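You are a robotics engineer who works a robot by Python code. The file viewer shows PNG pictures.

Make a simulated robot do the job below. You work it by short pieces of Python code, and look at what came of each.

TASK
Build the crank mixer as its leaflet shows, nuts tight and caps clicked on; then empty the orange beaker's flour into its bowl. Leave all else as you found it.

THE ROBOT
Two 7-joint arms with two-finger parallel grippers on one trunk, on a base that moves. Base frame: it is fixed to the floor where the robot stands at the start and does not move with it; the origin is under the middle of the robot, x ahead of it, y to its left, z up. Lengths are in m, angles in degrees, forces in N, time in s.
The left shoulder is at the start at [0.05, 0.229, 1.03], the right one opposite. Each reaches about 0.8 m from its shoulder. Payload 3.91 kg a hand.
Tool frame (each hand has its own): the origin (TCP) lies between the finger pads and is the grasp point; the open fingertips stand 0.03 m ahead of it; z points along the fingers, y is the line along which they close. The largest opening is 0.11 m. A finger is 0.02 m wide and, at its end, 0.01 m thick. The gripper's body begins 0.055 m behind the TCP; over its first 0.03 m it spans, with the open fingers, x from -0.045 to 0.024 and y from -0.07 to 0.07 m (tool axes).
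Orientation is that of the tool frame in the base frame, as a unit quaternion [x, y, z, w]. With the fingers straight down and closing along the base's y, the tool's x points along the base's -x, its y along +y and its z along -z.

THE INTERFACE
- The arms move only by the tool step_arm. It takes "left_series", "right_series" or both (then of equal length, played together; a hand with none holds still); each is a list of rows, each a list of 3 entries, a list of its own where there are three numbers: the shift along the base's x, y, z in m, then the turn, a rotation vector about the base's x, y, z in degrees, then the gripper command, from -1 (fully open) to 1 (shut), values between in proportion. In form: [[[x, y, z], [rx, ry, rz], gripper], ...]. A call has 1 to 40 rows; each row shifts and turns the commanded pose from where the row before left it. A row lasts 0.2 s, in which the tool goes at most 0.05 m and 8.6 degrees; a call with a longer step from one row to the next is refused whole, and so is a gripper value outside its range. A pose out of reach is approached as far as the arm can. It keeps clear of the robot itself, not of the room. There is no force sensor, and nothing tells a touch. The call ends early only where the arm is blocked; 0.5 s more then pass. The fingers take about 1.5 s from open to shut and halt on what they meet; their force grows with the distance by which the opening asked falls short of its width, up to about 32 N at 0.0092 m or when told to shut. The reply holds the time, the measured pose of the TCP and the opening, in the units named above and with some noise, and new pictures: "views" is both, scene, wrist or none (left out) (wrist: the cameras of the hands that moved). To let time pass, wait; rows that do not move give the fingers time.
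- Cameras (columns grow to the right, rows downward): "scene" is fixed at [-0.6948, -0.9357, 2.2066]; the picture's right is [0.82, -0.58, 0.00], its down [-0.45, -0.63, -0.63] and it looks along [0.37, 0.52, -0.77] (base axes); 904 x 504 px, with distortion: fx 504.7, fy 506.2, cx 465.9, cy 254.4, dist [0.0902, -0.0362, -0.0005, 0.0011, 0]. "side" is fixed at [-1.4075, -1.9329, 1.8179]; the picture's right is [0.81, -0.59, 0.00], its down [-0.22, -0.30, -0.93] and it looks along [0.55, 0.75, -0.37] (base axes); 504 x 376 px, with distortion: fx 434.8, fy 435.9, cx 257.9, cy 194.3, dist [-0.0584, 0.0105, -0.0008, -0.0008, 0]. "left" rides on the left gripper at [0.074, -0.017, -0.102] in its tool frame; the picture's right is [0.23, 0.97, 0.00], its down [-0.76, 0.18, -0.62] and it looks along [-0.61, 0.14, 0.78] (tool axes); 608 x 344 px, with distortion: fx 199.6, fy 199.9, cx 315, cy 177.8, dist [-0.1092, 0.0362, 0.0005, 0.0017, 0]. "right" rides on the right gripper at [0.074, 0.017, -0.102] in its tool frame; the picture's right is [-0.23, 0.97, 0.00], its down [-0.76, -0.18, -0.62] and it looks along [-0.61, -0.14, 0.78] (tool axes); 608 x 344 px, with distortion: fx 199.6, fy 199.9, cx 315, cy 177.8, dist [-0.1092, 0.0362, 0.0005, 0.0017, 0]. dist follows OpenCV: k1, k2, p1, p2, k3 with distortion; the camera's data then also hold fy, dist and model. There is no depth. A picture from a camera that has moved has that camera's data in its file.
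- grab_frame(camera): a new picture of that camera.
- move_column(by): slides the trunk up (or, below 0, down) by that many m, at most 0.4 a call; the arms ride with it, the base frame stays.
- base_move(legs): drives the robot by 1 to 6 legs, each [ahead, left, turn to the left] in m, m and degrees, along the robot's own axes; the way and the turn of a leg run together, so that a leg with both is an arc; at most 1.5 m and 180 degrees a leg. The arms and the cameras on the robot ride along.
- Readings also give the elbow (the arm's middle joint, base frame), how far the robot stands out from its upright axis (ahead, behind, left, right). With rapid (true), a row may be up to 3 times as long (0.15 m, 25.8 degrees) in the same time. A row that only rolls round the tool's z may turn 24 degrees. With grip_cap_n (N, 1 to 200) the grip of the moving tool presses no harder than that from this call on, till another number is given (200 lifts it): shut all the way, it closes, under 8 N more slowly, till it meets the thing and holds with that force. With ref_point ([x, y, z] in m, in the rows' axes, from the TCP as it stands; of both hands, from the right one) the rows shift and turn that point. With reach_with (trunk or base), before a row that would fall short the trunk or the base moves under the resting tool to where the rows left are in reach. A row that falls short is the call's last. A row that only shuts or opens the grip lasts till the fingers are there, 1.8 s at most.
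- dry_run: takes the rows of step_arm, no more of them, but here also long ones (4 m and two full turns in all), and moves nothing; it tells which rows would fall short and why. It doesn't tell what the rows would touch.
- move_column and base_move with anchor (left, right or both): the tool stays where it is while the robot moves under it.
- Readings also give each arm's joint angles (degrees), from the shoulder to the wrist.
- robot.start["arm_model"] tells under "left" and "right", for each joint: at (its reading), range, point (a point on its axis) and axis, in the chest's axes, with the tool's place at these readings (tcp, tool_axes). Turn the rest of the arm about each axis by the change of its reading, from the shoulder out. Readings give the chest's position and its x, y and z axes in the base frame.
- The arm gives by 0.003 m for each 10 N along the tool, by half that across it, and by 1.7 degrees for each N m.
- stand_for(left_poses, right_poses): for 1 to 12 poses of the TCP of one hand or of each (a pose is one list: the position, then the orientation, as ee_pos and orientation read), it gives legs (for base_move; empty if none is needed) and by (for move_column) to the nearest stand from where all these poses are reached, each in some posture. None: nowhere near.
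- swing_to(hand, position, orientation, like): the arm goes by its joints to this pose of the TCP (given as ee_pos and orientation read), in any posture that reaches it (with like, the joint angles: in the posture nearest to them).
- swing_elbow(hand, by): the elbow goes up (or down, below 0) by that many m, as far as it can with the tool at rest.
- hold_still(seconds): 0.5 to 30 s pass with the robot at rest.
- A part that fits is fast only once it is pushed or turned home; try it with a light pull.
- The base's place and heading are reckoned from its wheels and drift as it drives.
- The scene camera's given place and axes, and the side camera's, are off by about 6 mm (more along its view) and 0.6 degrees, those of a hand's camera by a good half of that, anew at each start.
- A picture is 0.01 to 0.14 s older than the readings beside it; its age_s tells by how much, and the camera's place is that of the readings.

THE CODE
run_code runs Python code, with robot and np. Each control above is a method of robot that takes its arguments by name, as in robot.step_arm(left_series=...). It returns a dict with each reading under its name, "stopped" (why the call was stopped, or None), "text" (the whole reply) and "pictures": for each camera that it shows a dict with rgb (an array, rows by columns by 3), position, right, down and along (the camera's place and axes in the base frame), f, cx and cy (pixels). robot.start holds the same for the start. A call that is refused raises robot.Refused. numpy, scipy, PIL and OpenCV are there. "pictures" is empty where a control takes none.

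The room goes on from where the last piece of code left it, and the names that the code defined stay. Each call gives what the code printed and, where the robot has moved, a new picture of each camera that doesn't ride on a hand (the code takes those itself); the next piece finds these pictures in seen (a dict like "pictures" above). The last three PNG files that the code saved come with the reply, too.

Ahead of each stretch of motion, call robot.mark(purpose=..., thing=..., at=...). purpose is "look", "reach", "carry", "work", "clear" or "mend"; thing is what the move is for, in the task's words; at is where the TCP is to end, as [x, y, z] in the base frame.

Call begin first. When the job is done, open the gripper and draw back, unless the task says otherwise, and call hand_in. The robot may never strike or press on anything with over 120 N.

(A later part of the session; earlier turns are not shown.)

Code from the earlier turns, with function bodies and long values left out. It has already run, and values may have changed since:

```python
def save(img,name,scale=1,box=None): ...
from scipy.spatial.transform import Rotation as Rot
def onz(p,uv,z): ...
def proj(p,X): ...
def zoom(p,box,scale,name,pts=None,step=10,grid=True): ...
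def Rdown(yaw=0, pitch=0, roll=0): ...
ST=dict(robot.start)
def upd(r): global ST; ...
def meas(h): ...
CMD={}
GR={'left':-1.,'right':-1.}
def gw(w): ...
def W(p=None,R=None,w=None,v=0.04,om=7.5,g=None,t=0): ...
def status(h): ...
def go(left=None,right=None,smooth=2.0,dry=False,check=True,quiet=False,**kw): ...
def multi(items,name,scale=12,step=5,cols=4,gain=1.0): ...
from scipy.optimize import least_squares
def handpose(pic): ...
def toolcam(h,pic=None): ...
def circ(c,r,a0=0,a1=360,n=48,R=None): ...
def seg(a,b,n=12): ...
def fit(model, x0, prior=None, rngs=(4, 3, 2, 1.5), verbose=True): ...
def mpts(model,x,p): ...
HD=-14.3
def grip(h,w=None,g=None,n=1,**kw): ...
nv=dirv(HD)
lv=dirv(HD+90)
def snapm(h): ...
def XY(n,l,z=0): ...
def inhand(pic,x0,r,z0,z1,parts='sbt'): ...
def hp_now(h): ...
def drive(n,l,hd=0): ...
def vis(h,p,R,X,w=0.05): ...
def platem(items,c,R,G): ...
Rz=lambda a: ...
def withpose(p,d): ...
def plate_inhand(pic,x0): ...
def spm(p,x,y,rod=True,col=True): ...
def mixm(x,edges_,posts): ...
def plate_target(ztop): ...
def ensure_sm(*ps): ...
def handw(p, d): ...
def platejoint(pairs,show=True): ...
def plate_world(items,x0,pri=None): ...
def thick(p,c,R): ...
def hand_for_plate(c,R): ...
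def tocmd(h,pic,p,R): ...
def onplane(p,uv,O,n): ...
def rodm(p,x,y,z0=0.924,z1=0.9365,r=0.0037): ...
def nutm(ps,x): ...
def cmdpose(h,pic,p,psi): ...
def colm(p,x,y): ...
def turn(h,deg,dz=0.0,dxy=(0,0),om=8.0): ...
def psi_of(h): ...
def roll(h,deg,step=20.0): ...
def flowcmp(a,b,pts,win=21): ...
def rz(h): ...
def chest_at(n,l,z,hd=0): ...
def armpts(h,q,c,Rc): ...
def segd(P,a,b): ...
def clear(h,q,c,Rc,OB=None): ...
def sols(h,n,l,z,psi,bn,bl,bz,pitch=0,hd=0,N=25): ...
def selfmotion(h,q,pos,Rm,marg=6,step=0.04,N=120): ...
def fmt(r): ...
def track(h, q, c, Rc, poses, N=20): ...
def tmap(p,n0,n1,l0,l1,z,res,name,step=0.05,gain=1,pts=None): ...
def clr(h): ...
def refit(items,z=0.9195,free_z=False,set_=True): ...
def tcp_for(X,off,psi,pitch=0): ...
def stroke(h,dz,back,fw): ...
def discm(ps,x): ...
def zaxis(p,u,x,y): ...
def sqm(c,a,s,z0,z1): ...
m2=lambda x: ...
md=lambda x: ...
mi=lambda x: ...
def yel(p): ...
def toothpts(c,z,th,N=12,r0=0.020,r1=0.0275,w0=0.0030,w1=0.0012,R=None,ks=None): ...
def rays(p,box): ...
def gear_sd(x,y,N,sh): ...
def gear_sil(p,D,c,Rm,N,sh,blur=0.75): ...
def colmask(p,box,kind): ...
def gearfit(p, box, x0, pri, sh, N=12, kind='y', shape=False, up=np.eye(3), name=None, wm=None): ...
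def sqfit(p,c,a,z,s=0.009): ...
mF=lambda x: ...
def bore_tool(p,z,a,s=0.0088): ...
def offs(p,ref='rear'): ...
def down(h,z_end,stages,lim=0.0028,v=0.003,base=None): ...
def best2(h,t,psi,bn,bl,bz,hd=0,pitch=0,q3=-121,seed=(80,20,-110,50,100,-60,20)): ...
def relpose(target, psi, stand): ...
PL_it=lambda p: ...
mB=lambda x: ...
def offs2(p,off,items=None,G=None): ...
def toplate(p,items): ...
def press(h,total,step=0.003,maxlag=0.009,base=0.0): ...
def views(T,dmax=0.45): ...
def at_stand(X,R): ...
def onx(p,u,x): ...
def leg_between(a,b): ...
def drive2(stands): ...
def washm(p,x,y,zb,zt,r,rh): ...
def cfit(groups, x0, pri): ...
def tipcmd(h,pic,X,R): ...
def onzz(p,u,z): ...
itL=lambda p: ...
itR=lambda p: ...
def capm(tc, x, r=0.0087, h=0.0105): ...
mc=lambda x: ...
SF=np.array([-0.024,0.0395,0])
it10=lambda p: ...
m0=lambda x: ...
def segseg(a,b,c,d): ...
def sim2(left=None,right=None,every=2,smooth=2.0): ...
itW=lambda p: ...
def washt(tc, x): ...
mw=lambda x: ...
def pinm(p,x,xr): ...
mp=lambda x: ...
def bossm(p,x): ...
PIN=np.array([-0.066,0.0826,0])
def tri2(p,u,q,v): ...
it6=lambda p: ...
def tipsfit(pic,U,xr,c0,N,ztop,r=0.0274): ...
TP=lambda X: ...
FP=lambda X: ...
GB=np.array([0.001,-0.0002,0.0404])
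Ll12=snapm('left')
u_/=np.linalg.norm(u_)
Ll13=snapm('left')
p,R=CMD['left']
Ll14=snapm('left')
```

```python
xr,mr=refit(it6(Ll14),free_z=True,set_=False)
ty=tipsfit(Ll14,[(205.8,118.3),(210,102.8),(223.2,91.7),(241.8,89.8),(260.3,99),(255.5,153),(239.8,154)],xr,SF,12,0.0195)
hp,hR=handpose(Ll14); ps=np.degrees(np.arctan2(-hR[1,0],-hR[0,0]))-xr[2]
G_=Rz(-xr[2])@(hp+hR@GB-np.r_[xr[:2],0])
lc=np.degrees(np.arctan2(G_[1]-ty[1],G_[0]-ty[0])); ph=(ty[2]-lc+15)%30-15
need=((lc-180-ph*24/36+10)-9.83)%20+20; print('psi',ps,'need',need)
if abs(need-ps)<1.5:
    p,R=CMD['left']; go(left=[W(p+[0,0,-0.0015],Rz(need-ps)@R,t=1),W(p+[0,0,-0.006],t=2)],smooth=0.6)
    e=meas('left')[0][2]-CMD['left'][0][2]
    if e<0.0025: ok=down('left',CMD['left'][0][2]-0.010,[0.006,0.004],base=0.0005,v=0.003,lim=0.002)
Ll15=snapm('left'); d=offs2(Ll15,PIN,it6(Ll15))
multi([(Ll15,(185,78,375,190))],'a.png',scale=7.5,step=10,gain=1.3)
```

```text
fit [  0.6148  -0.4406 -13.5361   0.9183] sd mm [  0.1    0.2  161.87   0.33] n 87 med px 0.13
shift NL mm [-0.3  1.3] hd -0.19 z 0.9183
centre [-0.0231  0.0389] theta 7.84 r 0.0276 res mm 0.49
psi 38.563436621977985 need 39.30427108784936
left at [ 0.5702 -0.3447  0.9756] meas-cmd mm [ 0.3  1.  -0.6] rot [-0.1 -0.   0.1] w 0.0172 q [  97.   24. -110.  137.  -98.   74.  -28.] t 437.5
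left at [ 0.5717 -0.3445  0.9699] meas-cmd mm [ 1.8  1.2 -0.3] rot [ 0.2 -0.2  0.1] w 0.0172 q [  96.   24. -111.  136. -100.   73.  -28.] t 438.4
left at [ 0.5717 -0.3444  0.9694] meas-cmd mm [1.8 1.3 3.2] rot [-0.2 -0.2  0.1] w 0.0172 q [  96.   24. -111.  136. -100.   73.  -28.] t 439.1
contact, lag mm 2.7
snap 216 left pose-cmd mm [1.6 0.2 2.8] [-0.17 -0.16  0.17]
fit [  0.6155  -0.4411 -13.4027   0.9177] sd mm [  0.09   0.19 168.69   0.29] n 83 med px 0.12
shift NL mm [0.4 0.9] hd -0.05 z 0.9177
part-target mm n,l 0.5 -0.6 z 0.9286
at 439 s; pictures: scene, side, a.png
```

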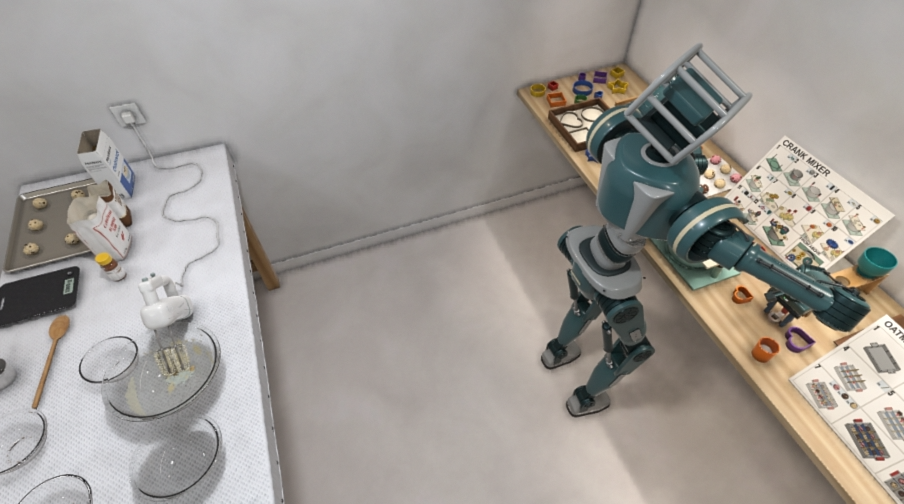

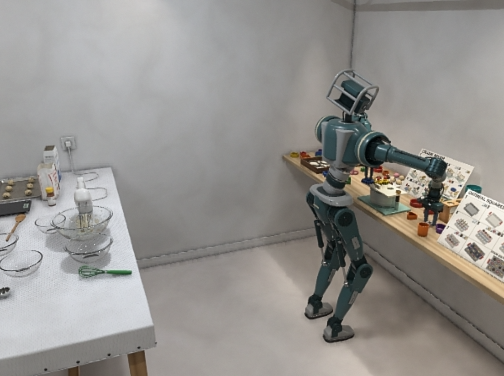

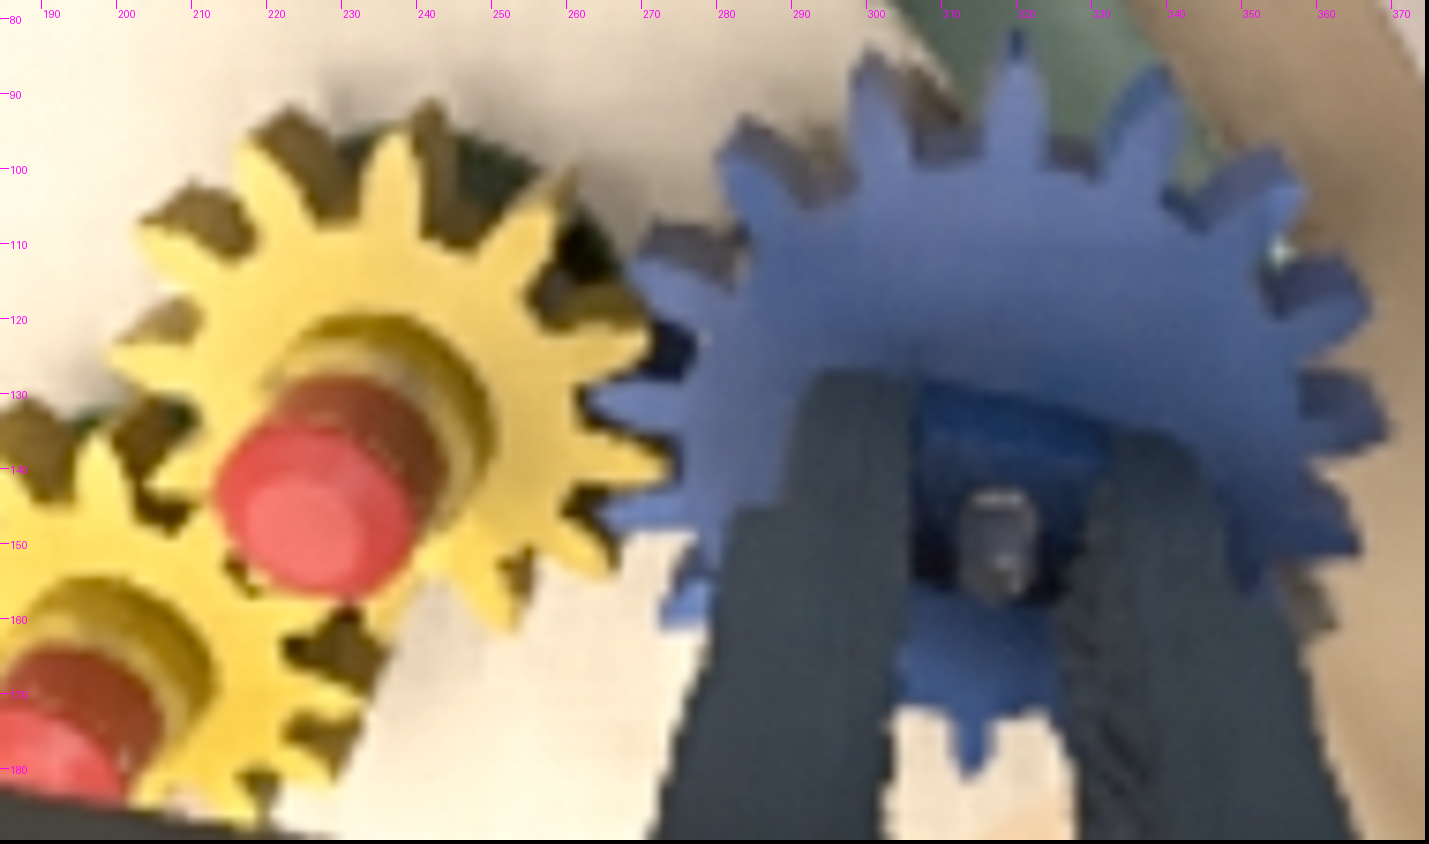

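```python
robot.mark(purpose='reach',thing='crank (the left hand lets go of the blue gear)',at=[float(v) for v in meas('right')[0]])
r=upd(robot.step_arm(left_series=[[[0,0,0.0015],[0,0,0],gw(0.03)]],right_series=[[[0,0,0],[0,0,0],1]])); GR['left']=gw(0.03); GR['right']=1
CMD['left']=(CMD['left'][0]+[0,0,0.0015],CMD['left'][1])
status('left'); status('right')
if ST['right_grip_width']>0.038: grip('right',g=1)
Ll16=snapm('left'); Rl10=snapm('right')
multi([(Ll16,(245,78,375,190)),(Rl10,(260,95,380,207))],'a.png',scale=6,step=10,gain=1.3)
pr,Rr_=CMD['right']; pl,Rl=CMD['left']
psiK=128.3
tg=XY(-0.066,0.0826,1.002)
wl=[W(pl+[0,0,0.03],v=0.015),W(np.r_[pl[:2],1.02],v=0.03),W(XY(-0.03,0.31,1.04),Rdown(HD+5))]
wr=[W(pr+[0,0,0.02],v=0.012),W(XY(0.06,-0.28,0.99),Rdown(HD+25)),W(XY(0.02,-0.12,1.02),Rdown(HD+75)),W(tg+[0,0,0.015],Rdown(HD+psiK)),W(tg,v=0.01)]
sim2(wl,wr)
```

```text
left at [ 0.5708 -0.3445  0.9686] meas-cmd mm [0.9 1.2 0.9] rot [ 0.2 -0.7  0. ] w 0.0296 q [  96.   24. -111.  137. -100.   74.  -28.] t 439.9
right at [ 0.6104 -0.7657  0.8329] meas-cmd mm [ 2.3  0.8 -4.3] rot [-0.4  0.7  0.2] w 0.0341 q [  81.   64. -118.  104.   76.  -57.   42.] t 439.9
snap 217 left pose-cmd mm [1.3 0.6 1.4] [ 0.04 -0.57  0.07]
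snap 218 right pose-cmd mm [ 2.7  0.3 -4.1] [-0.42  0.77  0.08]
0 L [-0.066  0.083  0.968] [  93.   25. -109.  136. -101.   76.  -29.] R [ 0.068 -0.317  0.837] [  70.   67. -103.  105.   72.  -61.   40.] d 0.311 leaf 0.58 0.15 0.0 0.0
2 L [-0.066  0.083  0.982] [  93.   25. -105.  137.  -98.   78.  -29.] R [ 0.068 -0.317  0.849] [ 61.  68. -90. 107.  71. -67.  38.] d 0.305 leaf 0.59 0.16 0.0 0.0
4 L [-0.064  0.094  1.015] [  98.   29. -102.  139.  -91.   79.  -33.] R [ 0.065 -0.304  0.904] [ 62.  70. -82. 114.  74. -76.  33.] d 0.306 leaf 0.6 0.18 0.0 0.0
6 L [-0.048  0.16   1.027] [ 100.   46. -102.  143.  -90.   82.  -55.] R [ 0.06  -0.282  0.974] [ 71.  70. -80. 120.  80. -86.  26.] d 0.374 leaf 0.66 0.21 0.006 0.0
8 L [-0.03   0.239  1.034] [ 97.  67. -98. 143. -90.  87. -86.] R [ 0.05  -0.241  0.997] [ 78.  66. -83. 125.  83. -89.  21.] d 0.458 leaf 0.74 0.23 0.012 0.0
10 L [-0.032  0.301  1.039] [  92.   82.  -91.  142.  -89.   90. -113.] R [ 0.038 -0.194  1.006] [ 84.  59. -89. 128.  85. -89.  16.] d 0.458 leaf 0.8 0.24 0.0 0.0
12 L [-0.03  0.31  1.04] [  87.   84.  -86.  141.  -89.   91. -117.] R [ 0.027 -0.147  1.015] [ 89.  50. -93. 129.  87. -87.  12.] d 0.458 leaf 0.81 0.23 0.0 0.0
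14 L [-0.03  0.31  1.04] [  84.   83.  -83.  141.  -89.   92. -117.] R [ 0.01  -0.097  1.02 ] [ 93.  40. -96. 129.  89. -85.   8.] d 0.409 leaf 0.81 0.23 0.0 0.0
16 L [-0.03  0.31  1.04] [  82.   83.  -81.  141.  -89.   92. -117.] R [-0.013 -0.041  1.019] [ 95.  28. -98. 128.  90. -83.   4.] d 0.352 leaf 0.81 0.26 0.0 0.0
18 L [-0.03  0.31  1.04] [  81.   83.  -79.  141.  -89.   92. -117.] R [-0.037  0.014  1.018] [ 97.  15. -99. 124.  91. -81.  -2.] d 0.296 leaf 0.81 0.3 0.0 0.0
20 L [-0.03  0.31  1.04] [  80.   83.  -79.  141.  -89.   92. -117.] R [-0.06   0.068  1.016] [ 97.   3. -98. 119.  92. -80. -10.] d 0.240 leaf 0.81 0.35 0.0 0.0
22 L [-0.03  0.31  1.04] [  80.   83.  -78.  141.  -89.   92. -117.] R [-0.066  0.083  1.005] [ 95.  -0. -99. 117.  91. -79. -13.] d 0.224 leaf 0.81 0.36 0.0 0.0
23 L [-0.03  0.31  1.04] [  80.   83.  -78.  141.  -89.   92. -117.] R [-0.066  0.083  1.002] [  95.   -0. -100.  117.   90.  -79.  -13.] d 0.224 leaf 0.81 0.36 0.0 0.0
at 440 s; pictures: scene, side, a.png
```

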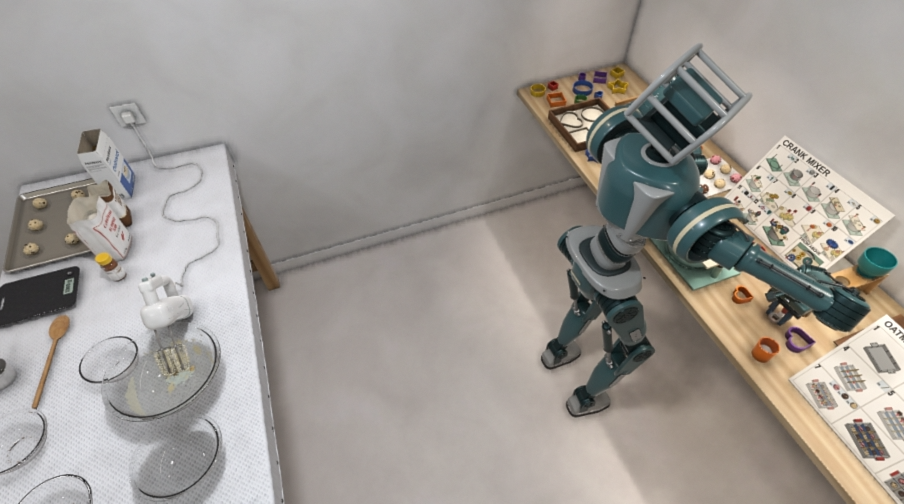

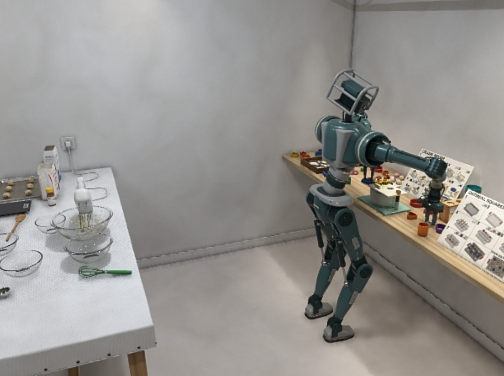

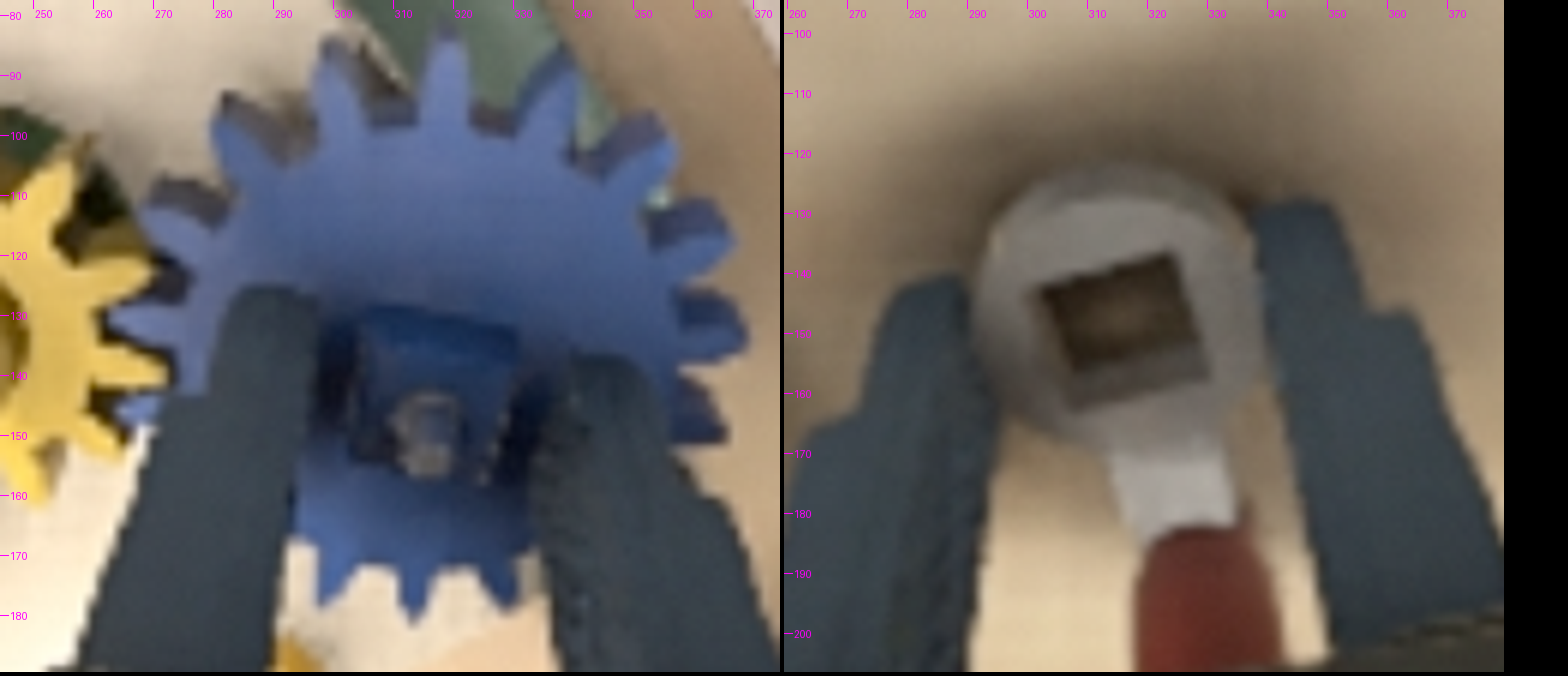

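```python
wl=[W(pl+[0,0,0.03],v=0.015),W(np.r_[pl[:2],1.015]+0.01*nv,v=0.03),W(XY(0.03,0.18,1.03),Rdown(HD+28)),W(XY(0.07,0.33,1.03),Rdown(HD+15))]
robot.mark(purpose='carry',thing='crank',at=[float(v) for v in XY(-0.066,0.0826,0.97)])
go(left=wl,right=wr)
Ll17=snapm('left'); Rl11=snapm('right')
save(Ll17['rgb'],'a.png',2); save(Rl11['rgb'],'b.png',2)
```

```text
left at [ 0.7608 -0.1329  1.0314] meas-cmd mm [1.7 4.1 1.4] rot [-0.1 -0.3  0.4] w 0.03 q [ 107.   72. -111.  119.  -88.   83. -118.] t 444.9
right at [ 0.574  -0.3467  0.9955] meas-cmd mm [ 4.3 -0.4 -6.5] rot [-0.1 -0.5 -0.2] w 0.0341 q [  96.   -1. -102.  116.   90.  -77.  -13.] t 444.9
snap 219 left pose-cmd mm [1.7 3.3 1.2] [-0.12 -0.25  0.45]
snap 220 right pose-cmd mm [ 4.  -0.3 -5.3] [-0.09 -0.54 -0.22]
at 445 s; pictures: scene, side, a.png, b.png
```

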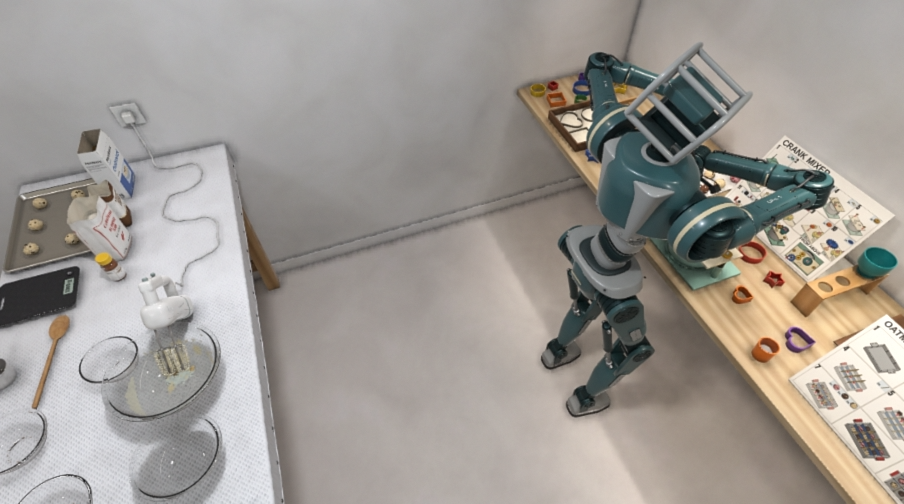

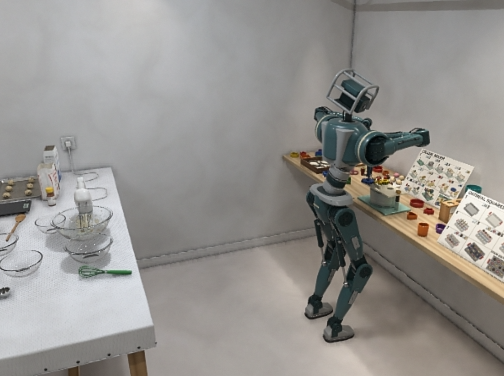

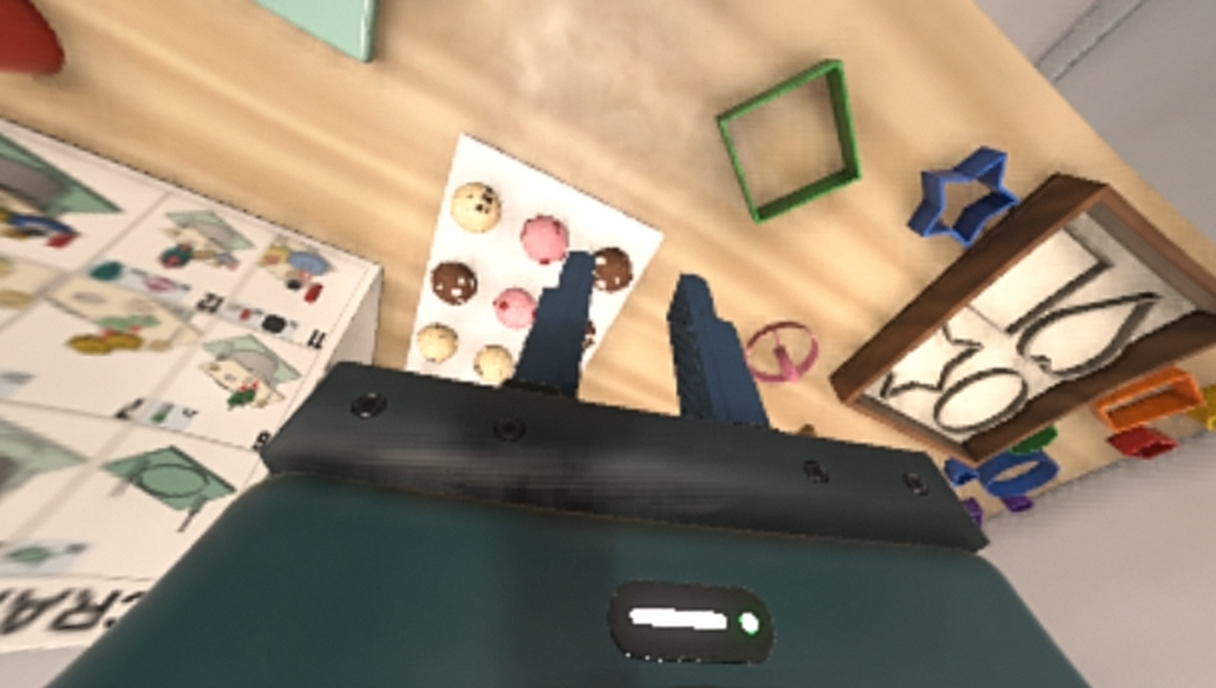

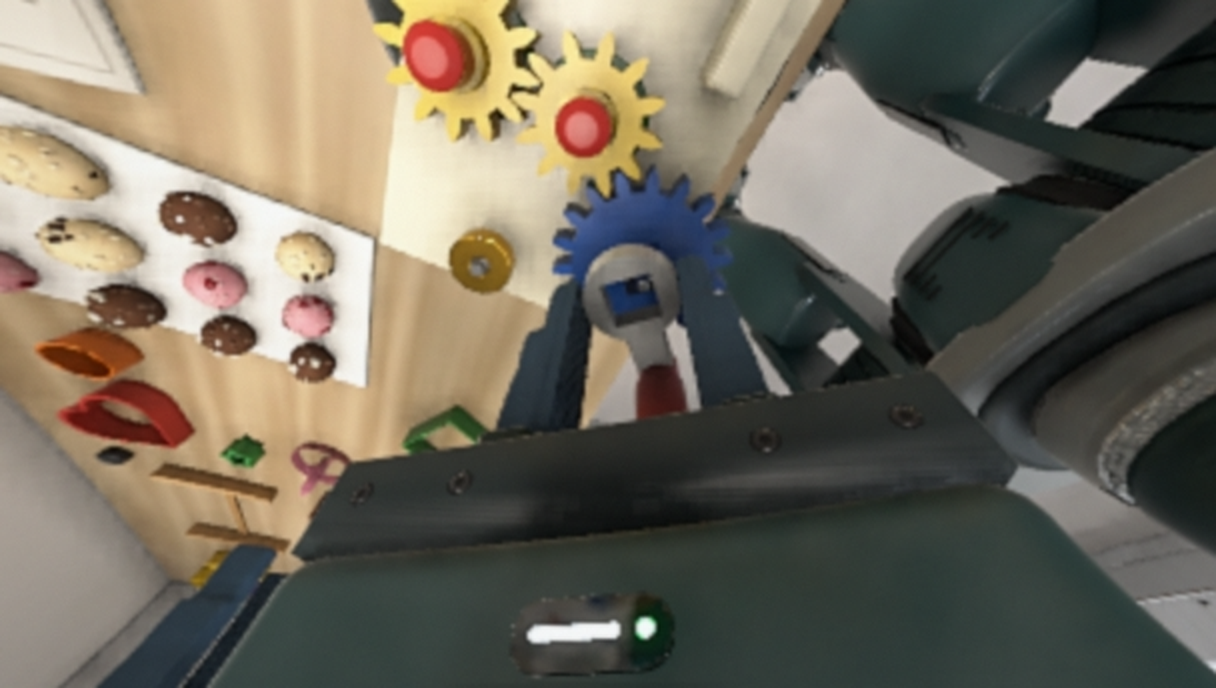

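```python
zoom(Rl11,(270,78,372,170),12,'a.png',step=5)
itK=lambda p:[(p,'F',0.5,0.66),(p,'B',0.8,0.97),(p,'L',0.85,0.97),(p,'L',0.38,0.48)]
xr,mr=refit(itK(Rl11),free_z=True,set_=False)
zoom(Rl11,(170,0,440,190),5,'b.png',mpts(mr,xr,Rl11),step=20)
```

```text
fit [  0.6137  -0.4412 -13.8609   0.9182] sd mm [  0.1    0.26 129.81   0.31] n 115 med px 0.13
shift NL mm [-1.2  0.5] hd -0.51 z 0.9182
at 445 s; pictures: a.png, b.png
```

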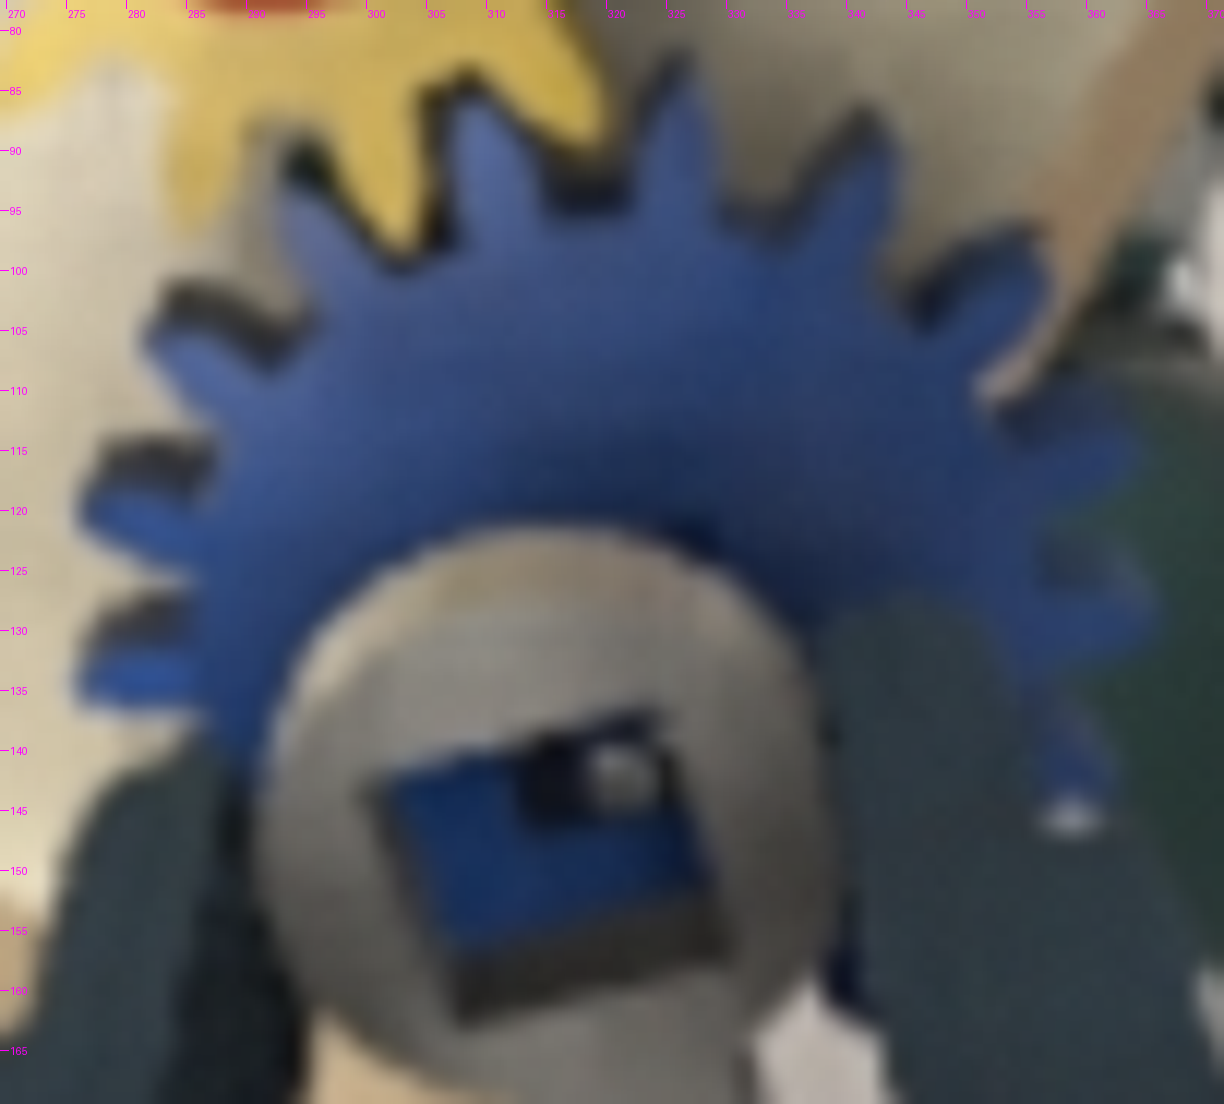

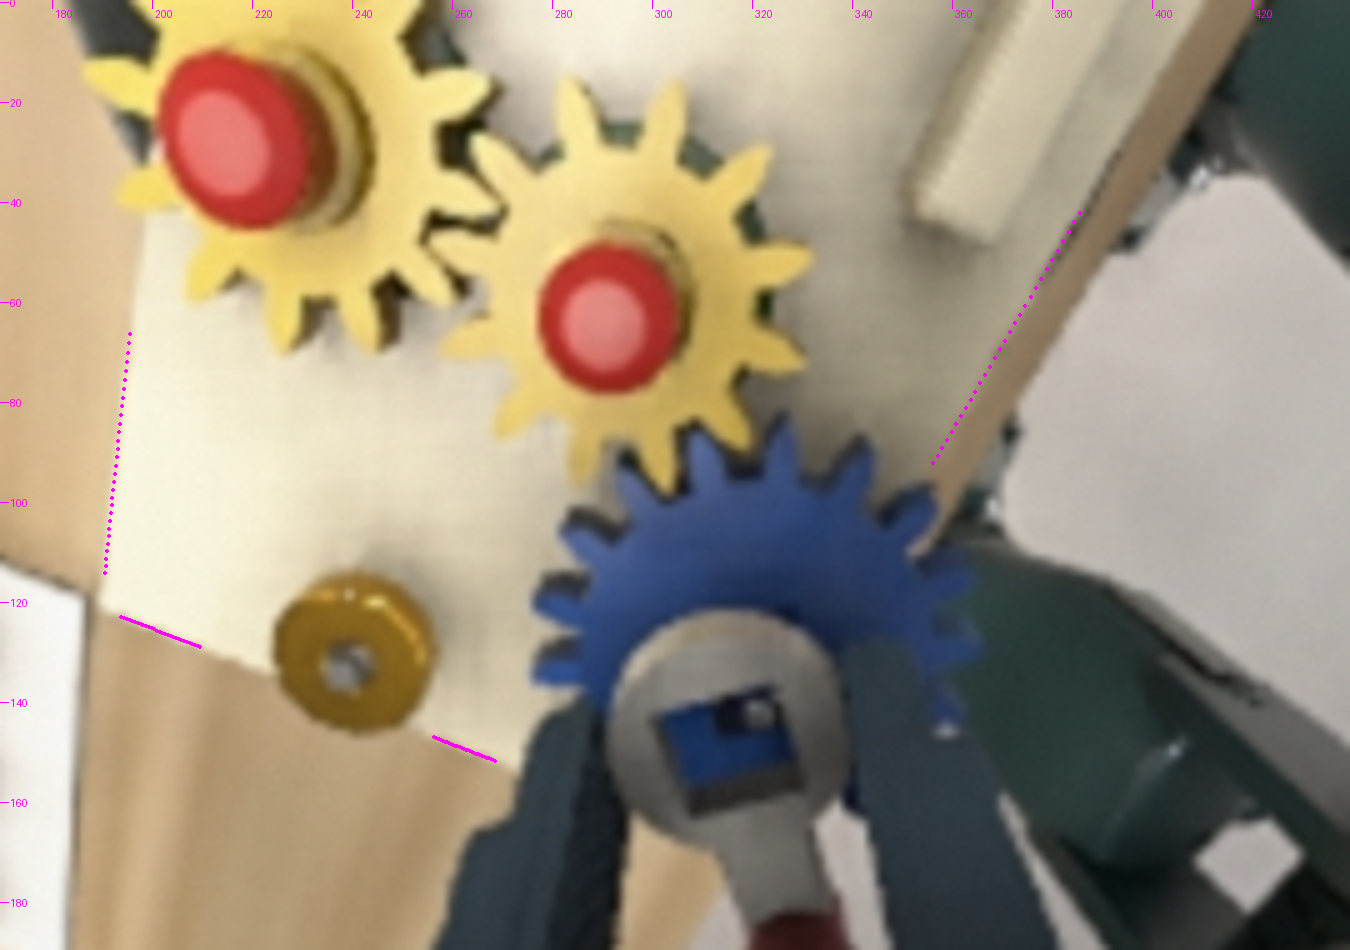

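```python
Ub=[(275.7,135),(275.7,120.3),(281.2,105.7),(293.2,93.6),(308.5,85.6),(326.3,84.5),(343,89.8),(356.7,101),(364.7,115),(365.7,129.5)]
for zt in(0.0175,0.0195): tb=tipsfit(Rl11,Ub,xr,PIN,18,zt,0.0395)
Uy=[(284,14.5),(305,15),(323.8,28.5),(331.8,51),(330.3,72.3),(319,89.5),(303,99),(285,97.3),(268.5,87),(257.5,69),(254.7,47.5),(264,26.8)]
for zt in(0.0175,0.0195): tipsfit(Rl11,Uy,xr,SF,12,zt)
TP=lambda X:Rz(-xr[2])@(np.array(X)-np.r_[xr[:2],xr[3]])
print('pin tip',TP(onz(Rl11,(321.2,142.2),xr[3]+0.0375)))
tcr=toolcam('right',Rl11)
def holem(tc,x):
    Rc=Rot.from_rotvec([0,np.radians(x[5]),0]).as_matrix()@Rdown(0).T@Rz(x[3]); c=np.array(x[:3]); s=x[4]/2
    P=[c+Rc@[a*s,b*s,0] for a,b in((-1,-1),(-1,1),(1,1),(1,-1))]
    out=[(tc,seg(P[i]+(P[(i+1)%4]-P[i])*0.15,P[i]+(P[(i+1)%4]-P[i])*0.85,10)) for i in range(4)]
    v=Rc.T@(np.array(tc['position'])-c); a=np.degrees(np.arctan2(v[1],v[0]))
    out.append((tc,circ(c-x[7]*Rc[:,2],x[6],a-55,a+55,14,R=Rc)))
    b0=np.array([0,0,-x[7]]); out.append((tc,seg(c+Rc@([s,-0.6*s,0]+b0),c+Rc@([s,0.6*s,0]+b0),8)))
    return out
mh=lambda x:holem(tcr,x)
xk=fit(mh,[0,0,0.0233,1,0.019,0,0.0175,0.0075],[.003,.002,.0005,3,.0005,0.5,.0002,.0005],(2,1.5,1.2))
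zoom(Rl11,(285,115,345,175),15,'a.png',mpts(mh,xk,tcr),step=5)
hp,hR=handpose(Rl11); ps=np.degrees(np.arctan2(-hR[1,0],-hR[0,0]))-xr[2]; print('hand psi',ps,'hole top',TP(hp+hR@xk[:3]),'tilt',np.degrees(hR[:2,2]))
```

```text
centre [-0.0665  0.0836] theta 9.43 r 0.0402 res mm 0.51
centre [-0.066   0.0828] theta 9.43 r 0.0397 res mm 0.51
centre [-0.0234  0.0403] theta 7.37 r 0.0285 res mm 0.87
centre [-0.0235  0.04  ] theta 7.37 r 0.0281 res mm 0.85
pin tip [-0.0666  0.0829  0.0375]
fit [ 0.0004 -0.      0.023   3.8901  0.0184  0.23    0.0179  0.0088] sd mm [  0.28   0.1    0.47 793.19   0.14 446.01   0.12   0.28] n 62 med px 0.1
hand psi 128.59147966669013 hole top [-0.0611  0.0819  0.0555] tilt [ 0.5405 -0.0918]
at 445 s; pictures: a.png
```

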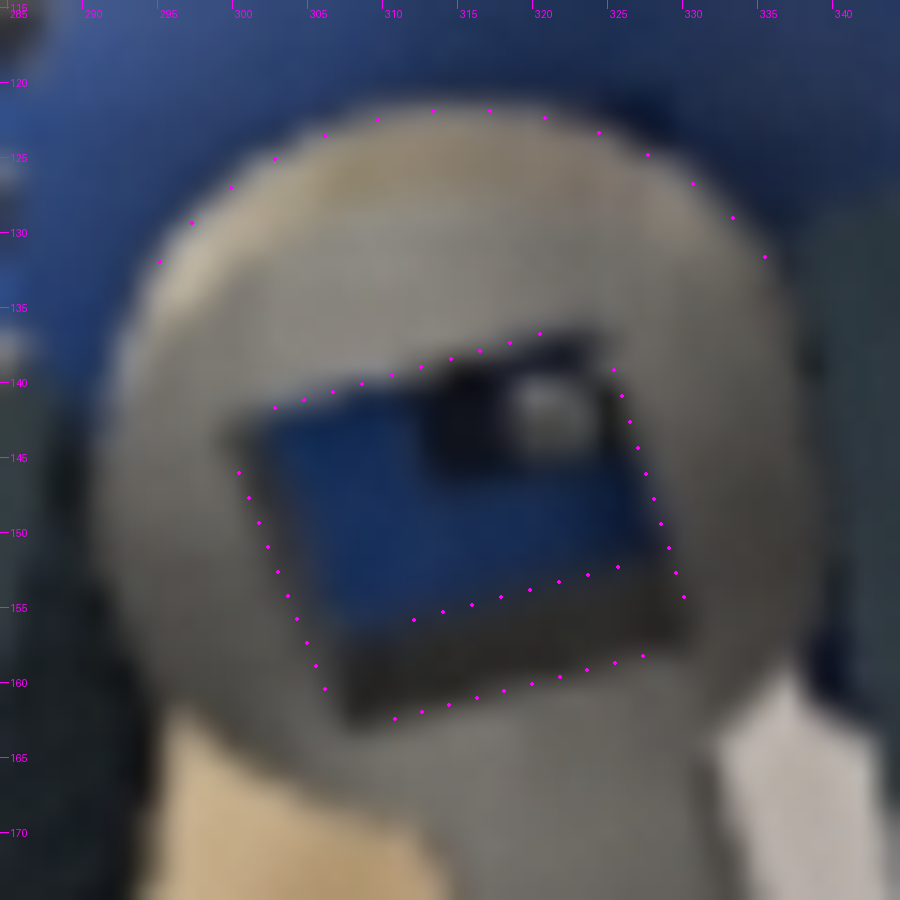

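```python
GK=np.array([0.0004,0,0.0315]); GO=GK
PK=np.array([-0.0662,0.0829,0])
d=offs2(Rl11,PK,itK(Rl11))
p,R=CMD['right']; dd=np.r_[d[:2],0]
go(right=[W(p-dd+[0,0,-0.006],Rz(-2.9)@R,t=2),W(p-dd+[0,0,-0.0145],t=2.5)],smooth=1)
Rl12=snapm('right'); xr,mr=refit(itK(Rl12),free_z=True,set_=False); d=offs2(Rl12,PK,itK(Rl12))
hp,hR=handpose(Rl12); ps=np.degrees(np.arctan2(-hR[1,0],-hR[0,0]))-xr[2]; print('hand psi',ps)
zoom(Rl12,(262,78,372,175),11,'a.png',step=5)
```

```text
fit [  0.6137  -0.4412 -13.8609   0.9182] sd mm [  0.1    0.26 129.81   0.31] n 115 med px 0.13
shift NL mm [-1.2  0.5] hd -0.51 z 0.9182
part-target mm n,l 5.2 -1.0 z 0.9652
right at [ 0.5662 -0.3417  0.9845] meas-cmd mm [ 1.3  2.5 -3. ] rot [-0.2 -0.4  0.2] w 0.0341 q [  94.   -2. -103.  116.   88.  -77.   -8.] t 446.4
snap 221 right pose-cmd mm [ 1.8  1.7 -3.2] [-0.2  -0.51  0.14]
fit [  0.6142  -0.4406 -13.7876   0.9194] sd mm [  0.08   0.23 122.04   0.26] n 116 med px 0.12
shift NL mm [-0.9  1.2] hd -0.44 z 0.9194
fit [  0.6142  -0.4406 -13.7876   0.9194] sd mm [  0.08   0.23 122.04   0.26] n 116 med px 0.12
shift NL mm [-0.9  1.2] hd -0.44 z 0.9194
part-target mm n,l -2.8 0.7 z 0.9528
hand psi 125.98041189620697
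at 446 s; pictures: scene, side, a.png
```

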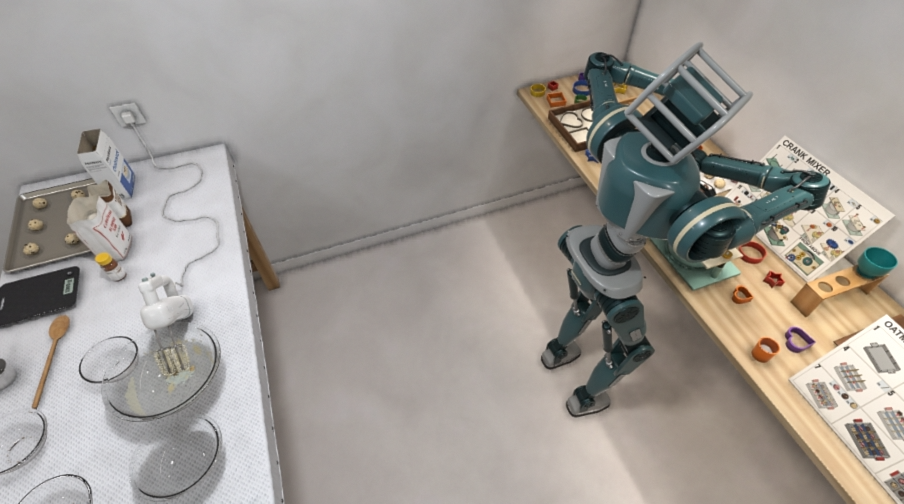

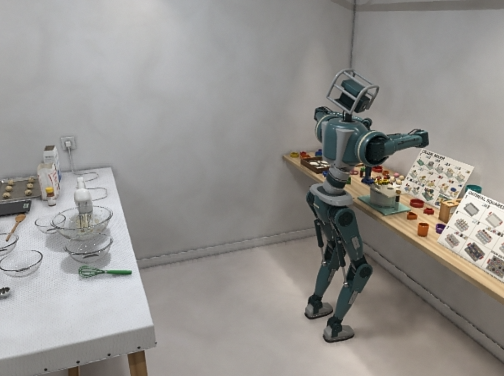

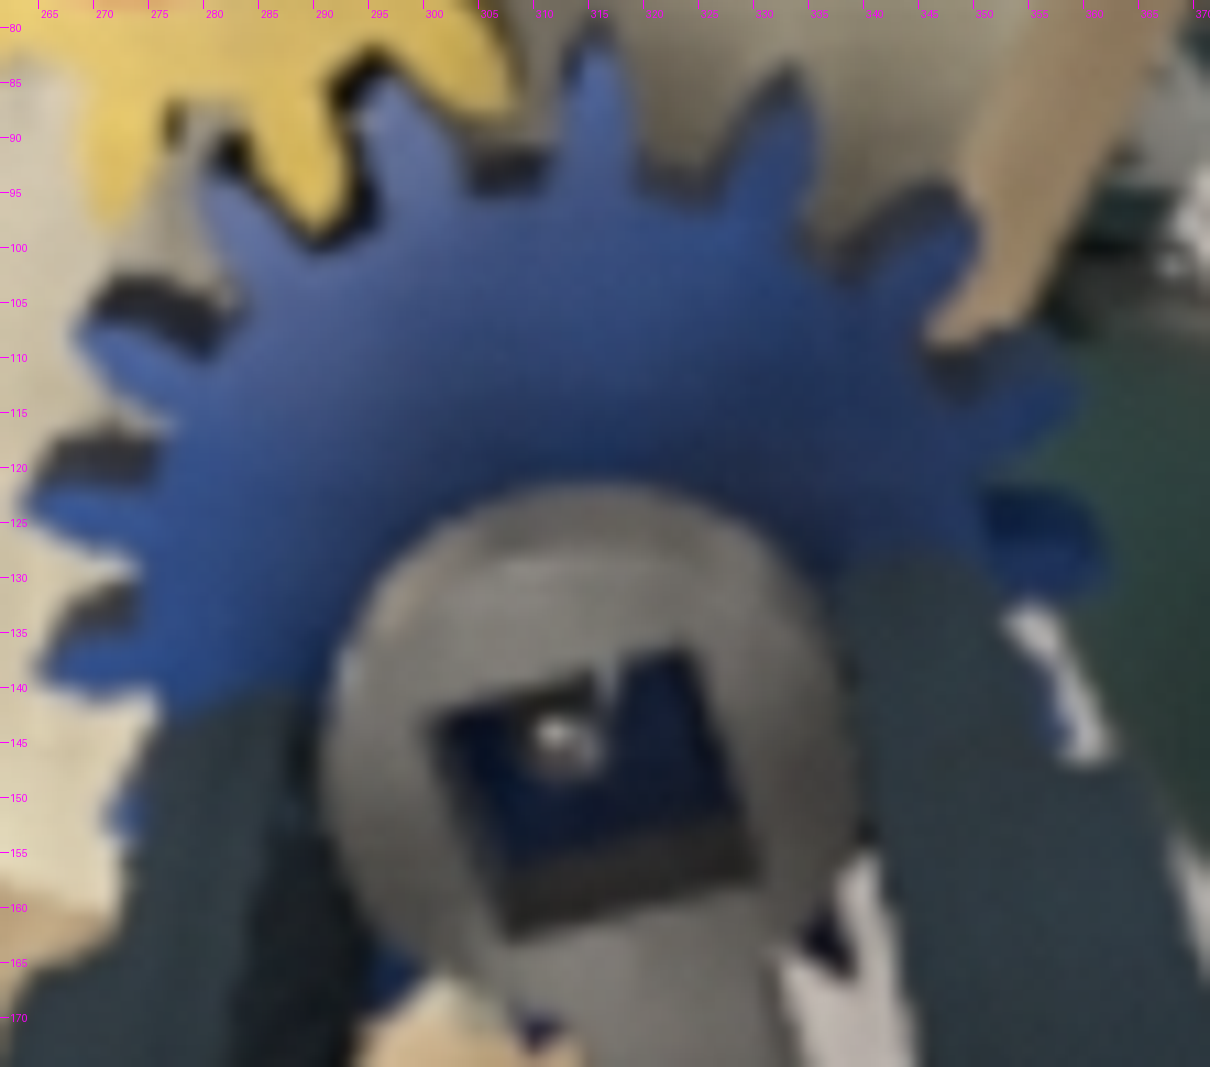

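```python
p,R=CMD['right']; dd=np.r_[d[:2],0]
go(right=[W(p-0.65*dd+[0,0,-0.0015],t=2.5)],smooth=1)
Rl13=snapm('right'); xr,mr=refit(itK(Rl13),free_z=True,set_=False); d=offs2(Rl13,PK,itK(Rl13))
hp,hR=handpose(Rl13); ps=np.degrees(np.arctan2(-hR[1,0],-hR[0,0]))-xr[2]; print('hand psi',ps)
zoom(Rl13,(262,78,372,175),11,'a.png',step=5)
```

```text
right at [ 0.5686 -0.3434  0.9828] meas-cmd mm [ 2.1  1.6 -3.2] rot [-0.2 -0.4  0.2] w 0.0341 q [  94.   -2. -103.  116.   88.  -76.   -9.] t 447.3
snap 222 right pose-cmd mm [ 2.4  1.5 -3.7] [-0.24 -0.46  0.14]
fit [  0.6132  -0.4405 -14.1225   0.9175] sd mm [  0.09   0.27 134.16   0.29] n 108 med px 0.12
shift NL mm [-1.9  1.1] hd -0.77 z 0.9175
fit [  0.6132  -0.4405 -14.1225   0.9175] sd mm [  0.09   0.27 134.16   0.29] n 108 med px 0.12
shift NL mm [-1.9  1.1] hd -0.77 z 0.9175
part-target mm n,l 0.2 -0.0 z 0.9508
hand psi 126.31300994241649
at 447 s; pictures: scene, side, a.png
```

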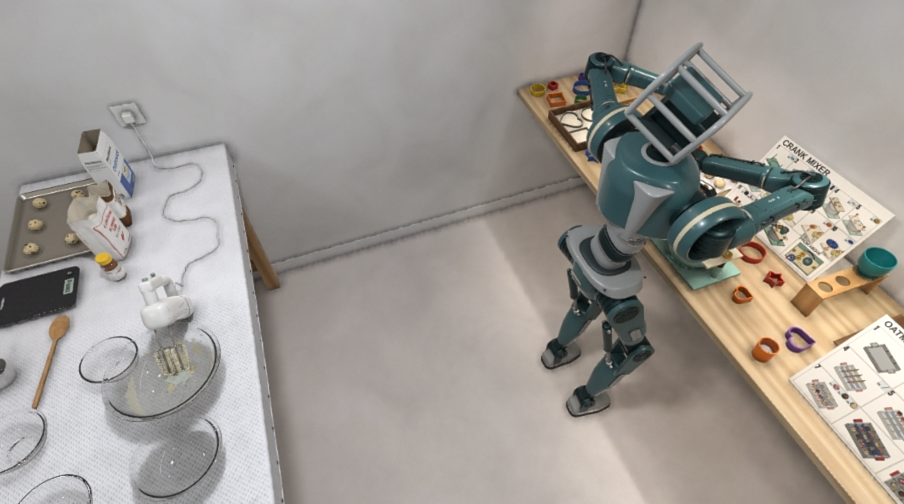

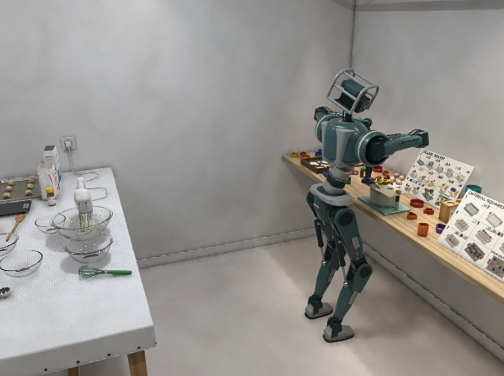

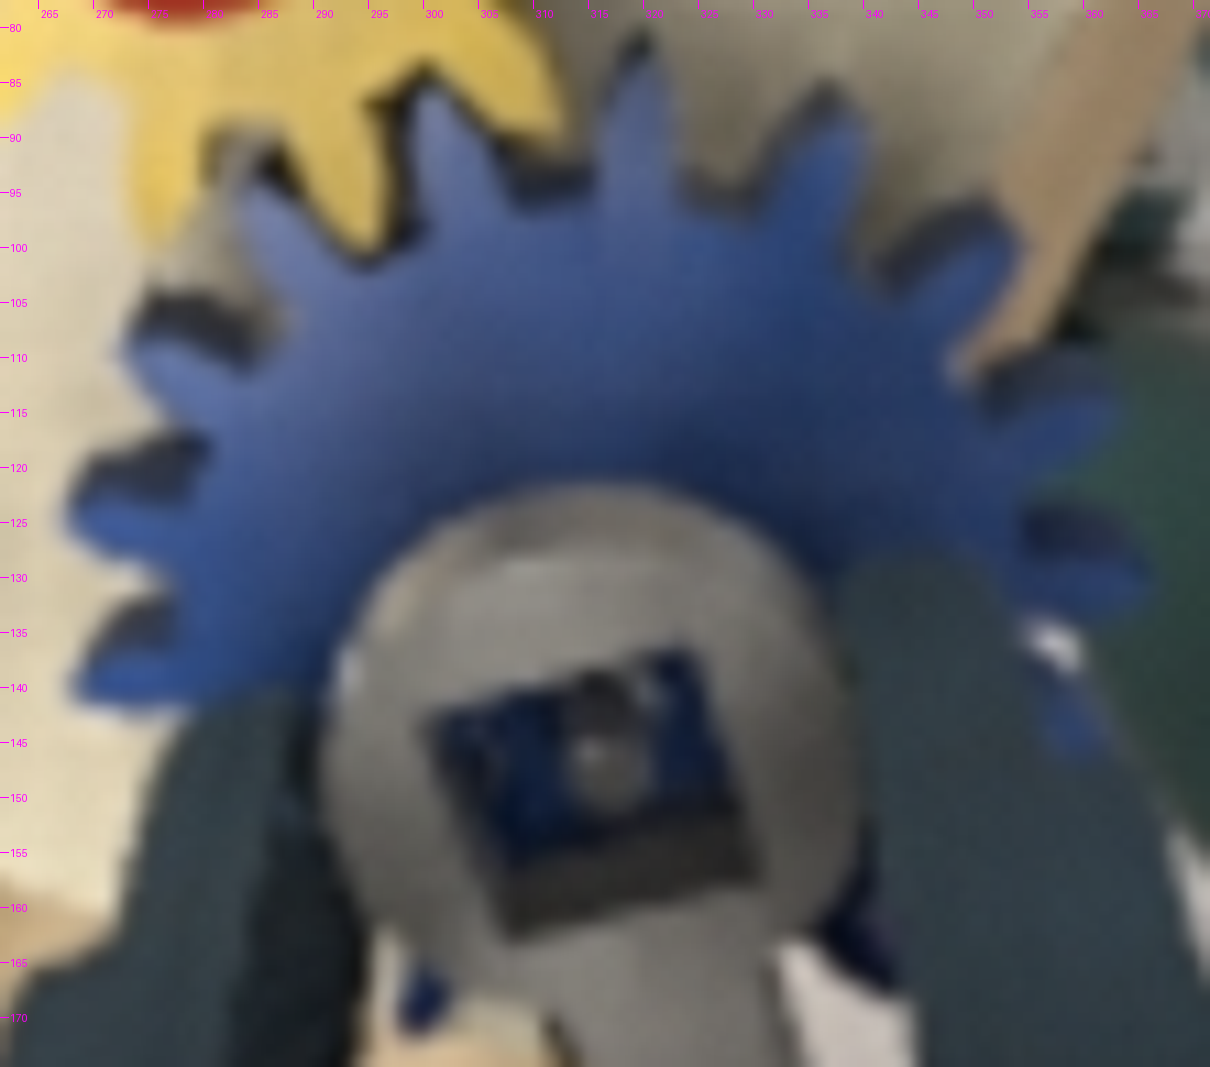

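```python
def gear_in_tool(h,pic,U,N,r,z0):
    tc=toolcam(h,pic); hp,hR=handpose(pic); up=hR.T@np.array([0,0,1.0]); Rl_=hR.T@Rz(np.degrees(np.arctan2(-hR[1,0],-hR[0,0])))
    P=np.array([Rl_.T@(onz(tc,u,z0)-[0,0,z0]) for u in U]); a=np.degrees(np.arctan2(P[:,1],P[:,0])); st=360/N
    th0=np.degrees(np.angle(np.mean(np.exp(1j*np.radians(a*N)))))/N; k=np.round((a-th0)/st)
    f=lambda x:(proj(tc,x[:3]+(r*np.c_[np.cos(np.radians(x[3]+k*st)),np.sin(np.radians(x[3]+k*st)),0*k])@Rl_.T)-np.array(U)).ravel()
    s=least_squares(f,[0,0,z0,th0],x_scale=[1e-3,1e-3,1e-3,1]); print('centre in tool',s.x[:3].round(4),'teeth rel. hand',round(s.x[3],2),'res px',np.abs(s.fun).max().round(2)); return s.x,up
x_,up=gear_in_tool('right',Rl13,[(267.7,140),(267.6,124.3),(272.5,108.7),(284.3,94),(300.3,85.4),(319.8,83.2),(338,88.3),(353.6,100),(363.5,114.7),(366,130)],18,0.0397,0.044)
print('axis at hole bottom',x_[:3]+up*(x_[2]-0.0315),'hole',GK)
```

```text
centre in tool [0.0013 0.0008 0.0452] teeth rel. hand 3.16 res px 0.93
axis at hole bottom [0.0014 0.0007 0.0315] hole [0.0004 0.     0.0315]
at 447 s; pictures: none, as the robot has not moved
```

```python
tcr=toolcam('right',Rl13); print('pin tip in tool',onz(tcr,(316.8,147.6),0.0272).round(4))
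hp,hR=handpose(Rl13); sh=hR@np.array([0.0003,0.0005,0]); sh[2]=0
p,R=CMD['right']
robot.mark(purpose='work',thing='crank',at=[float(v) for v in XY(-0.066,0.0826,0.97)])
go(right=[W(p+sh+[0,0,-0.002],t=1.2),W(p+sh+[0,0,-0.008],t=2.5)],smooth=0.8)
Rl14=snapm('right'); d=offs2(Rl14,PK,itK(Rl14))
zoom(Rl14,(262,78,372,175),11,'a.png',step=5)
```

```text
pin tip in tool [-0.0001  0.0009  0.0272]
right at [ 0.5701 -0.3441  0.9758] meas-cmd mm [ 3.9  1.4 -2.2] rot [-0.  -0.4  0.1] w 0.0341 q [  93.   -1. -104.  116.   86.  -76.   -9.] t 448.6
snap 223 right pose-cmd mm [ 4.3  1.1 -3.3] [-0.04 -0.51  0.16]
fit [  0.6153  -0.44   -13.9154   0.9179] sd mm [  0.09   0.34 161.84   0.31] n 99 med px 0.12
shift NL mm [-0.  2.] hd -0.57 z 0.9179
part-target mm n,l 0.2 -1.1 z 0.9432
at 449 s; pictures: scene, side, a.png
```

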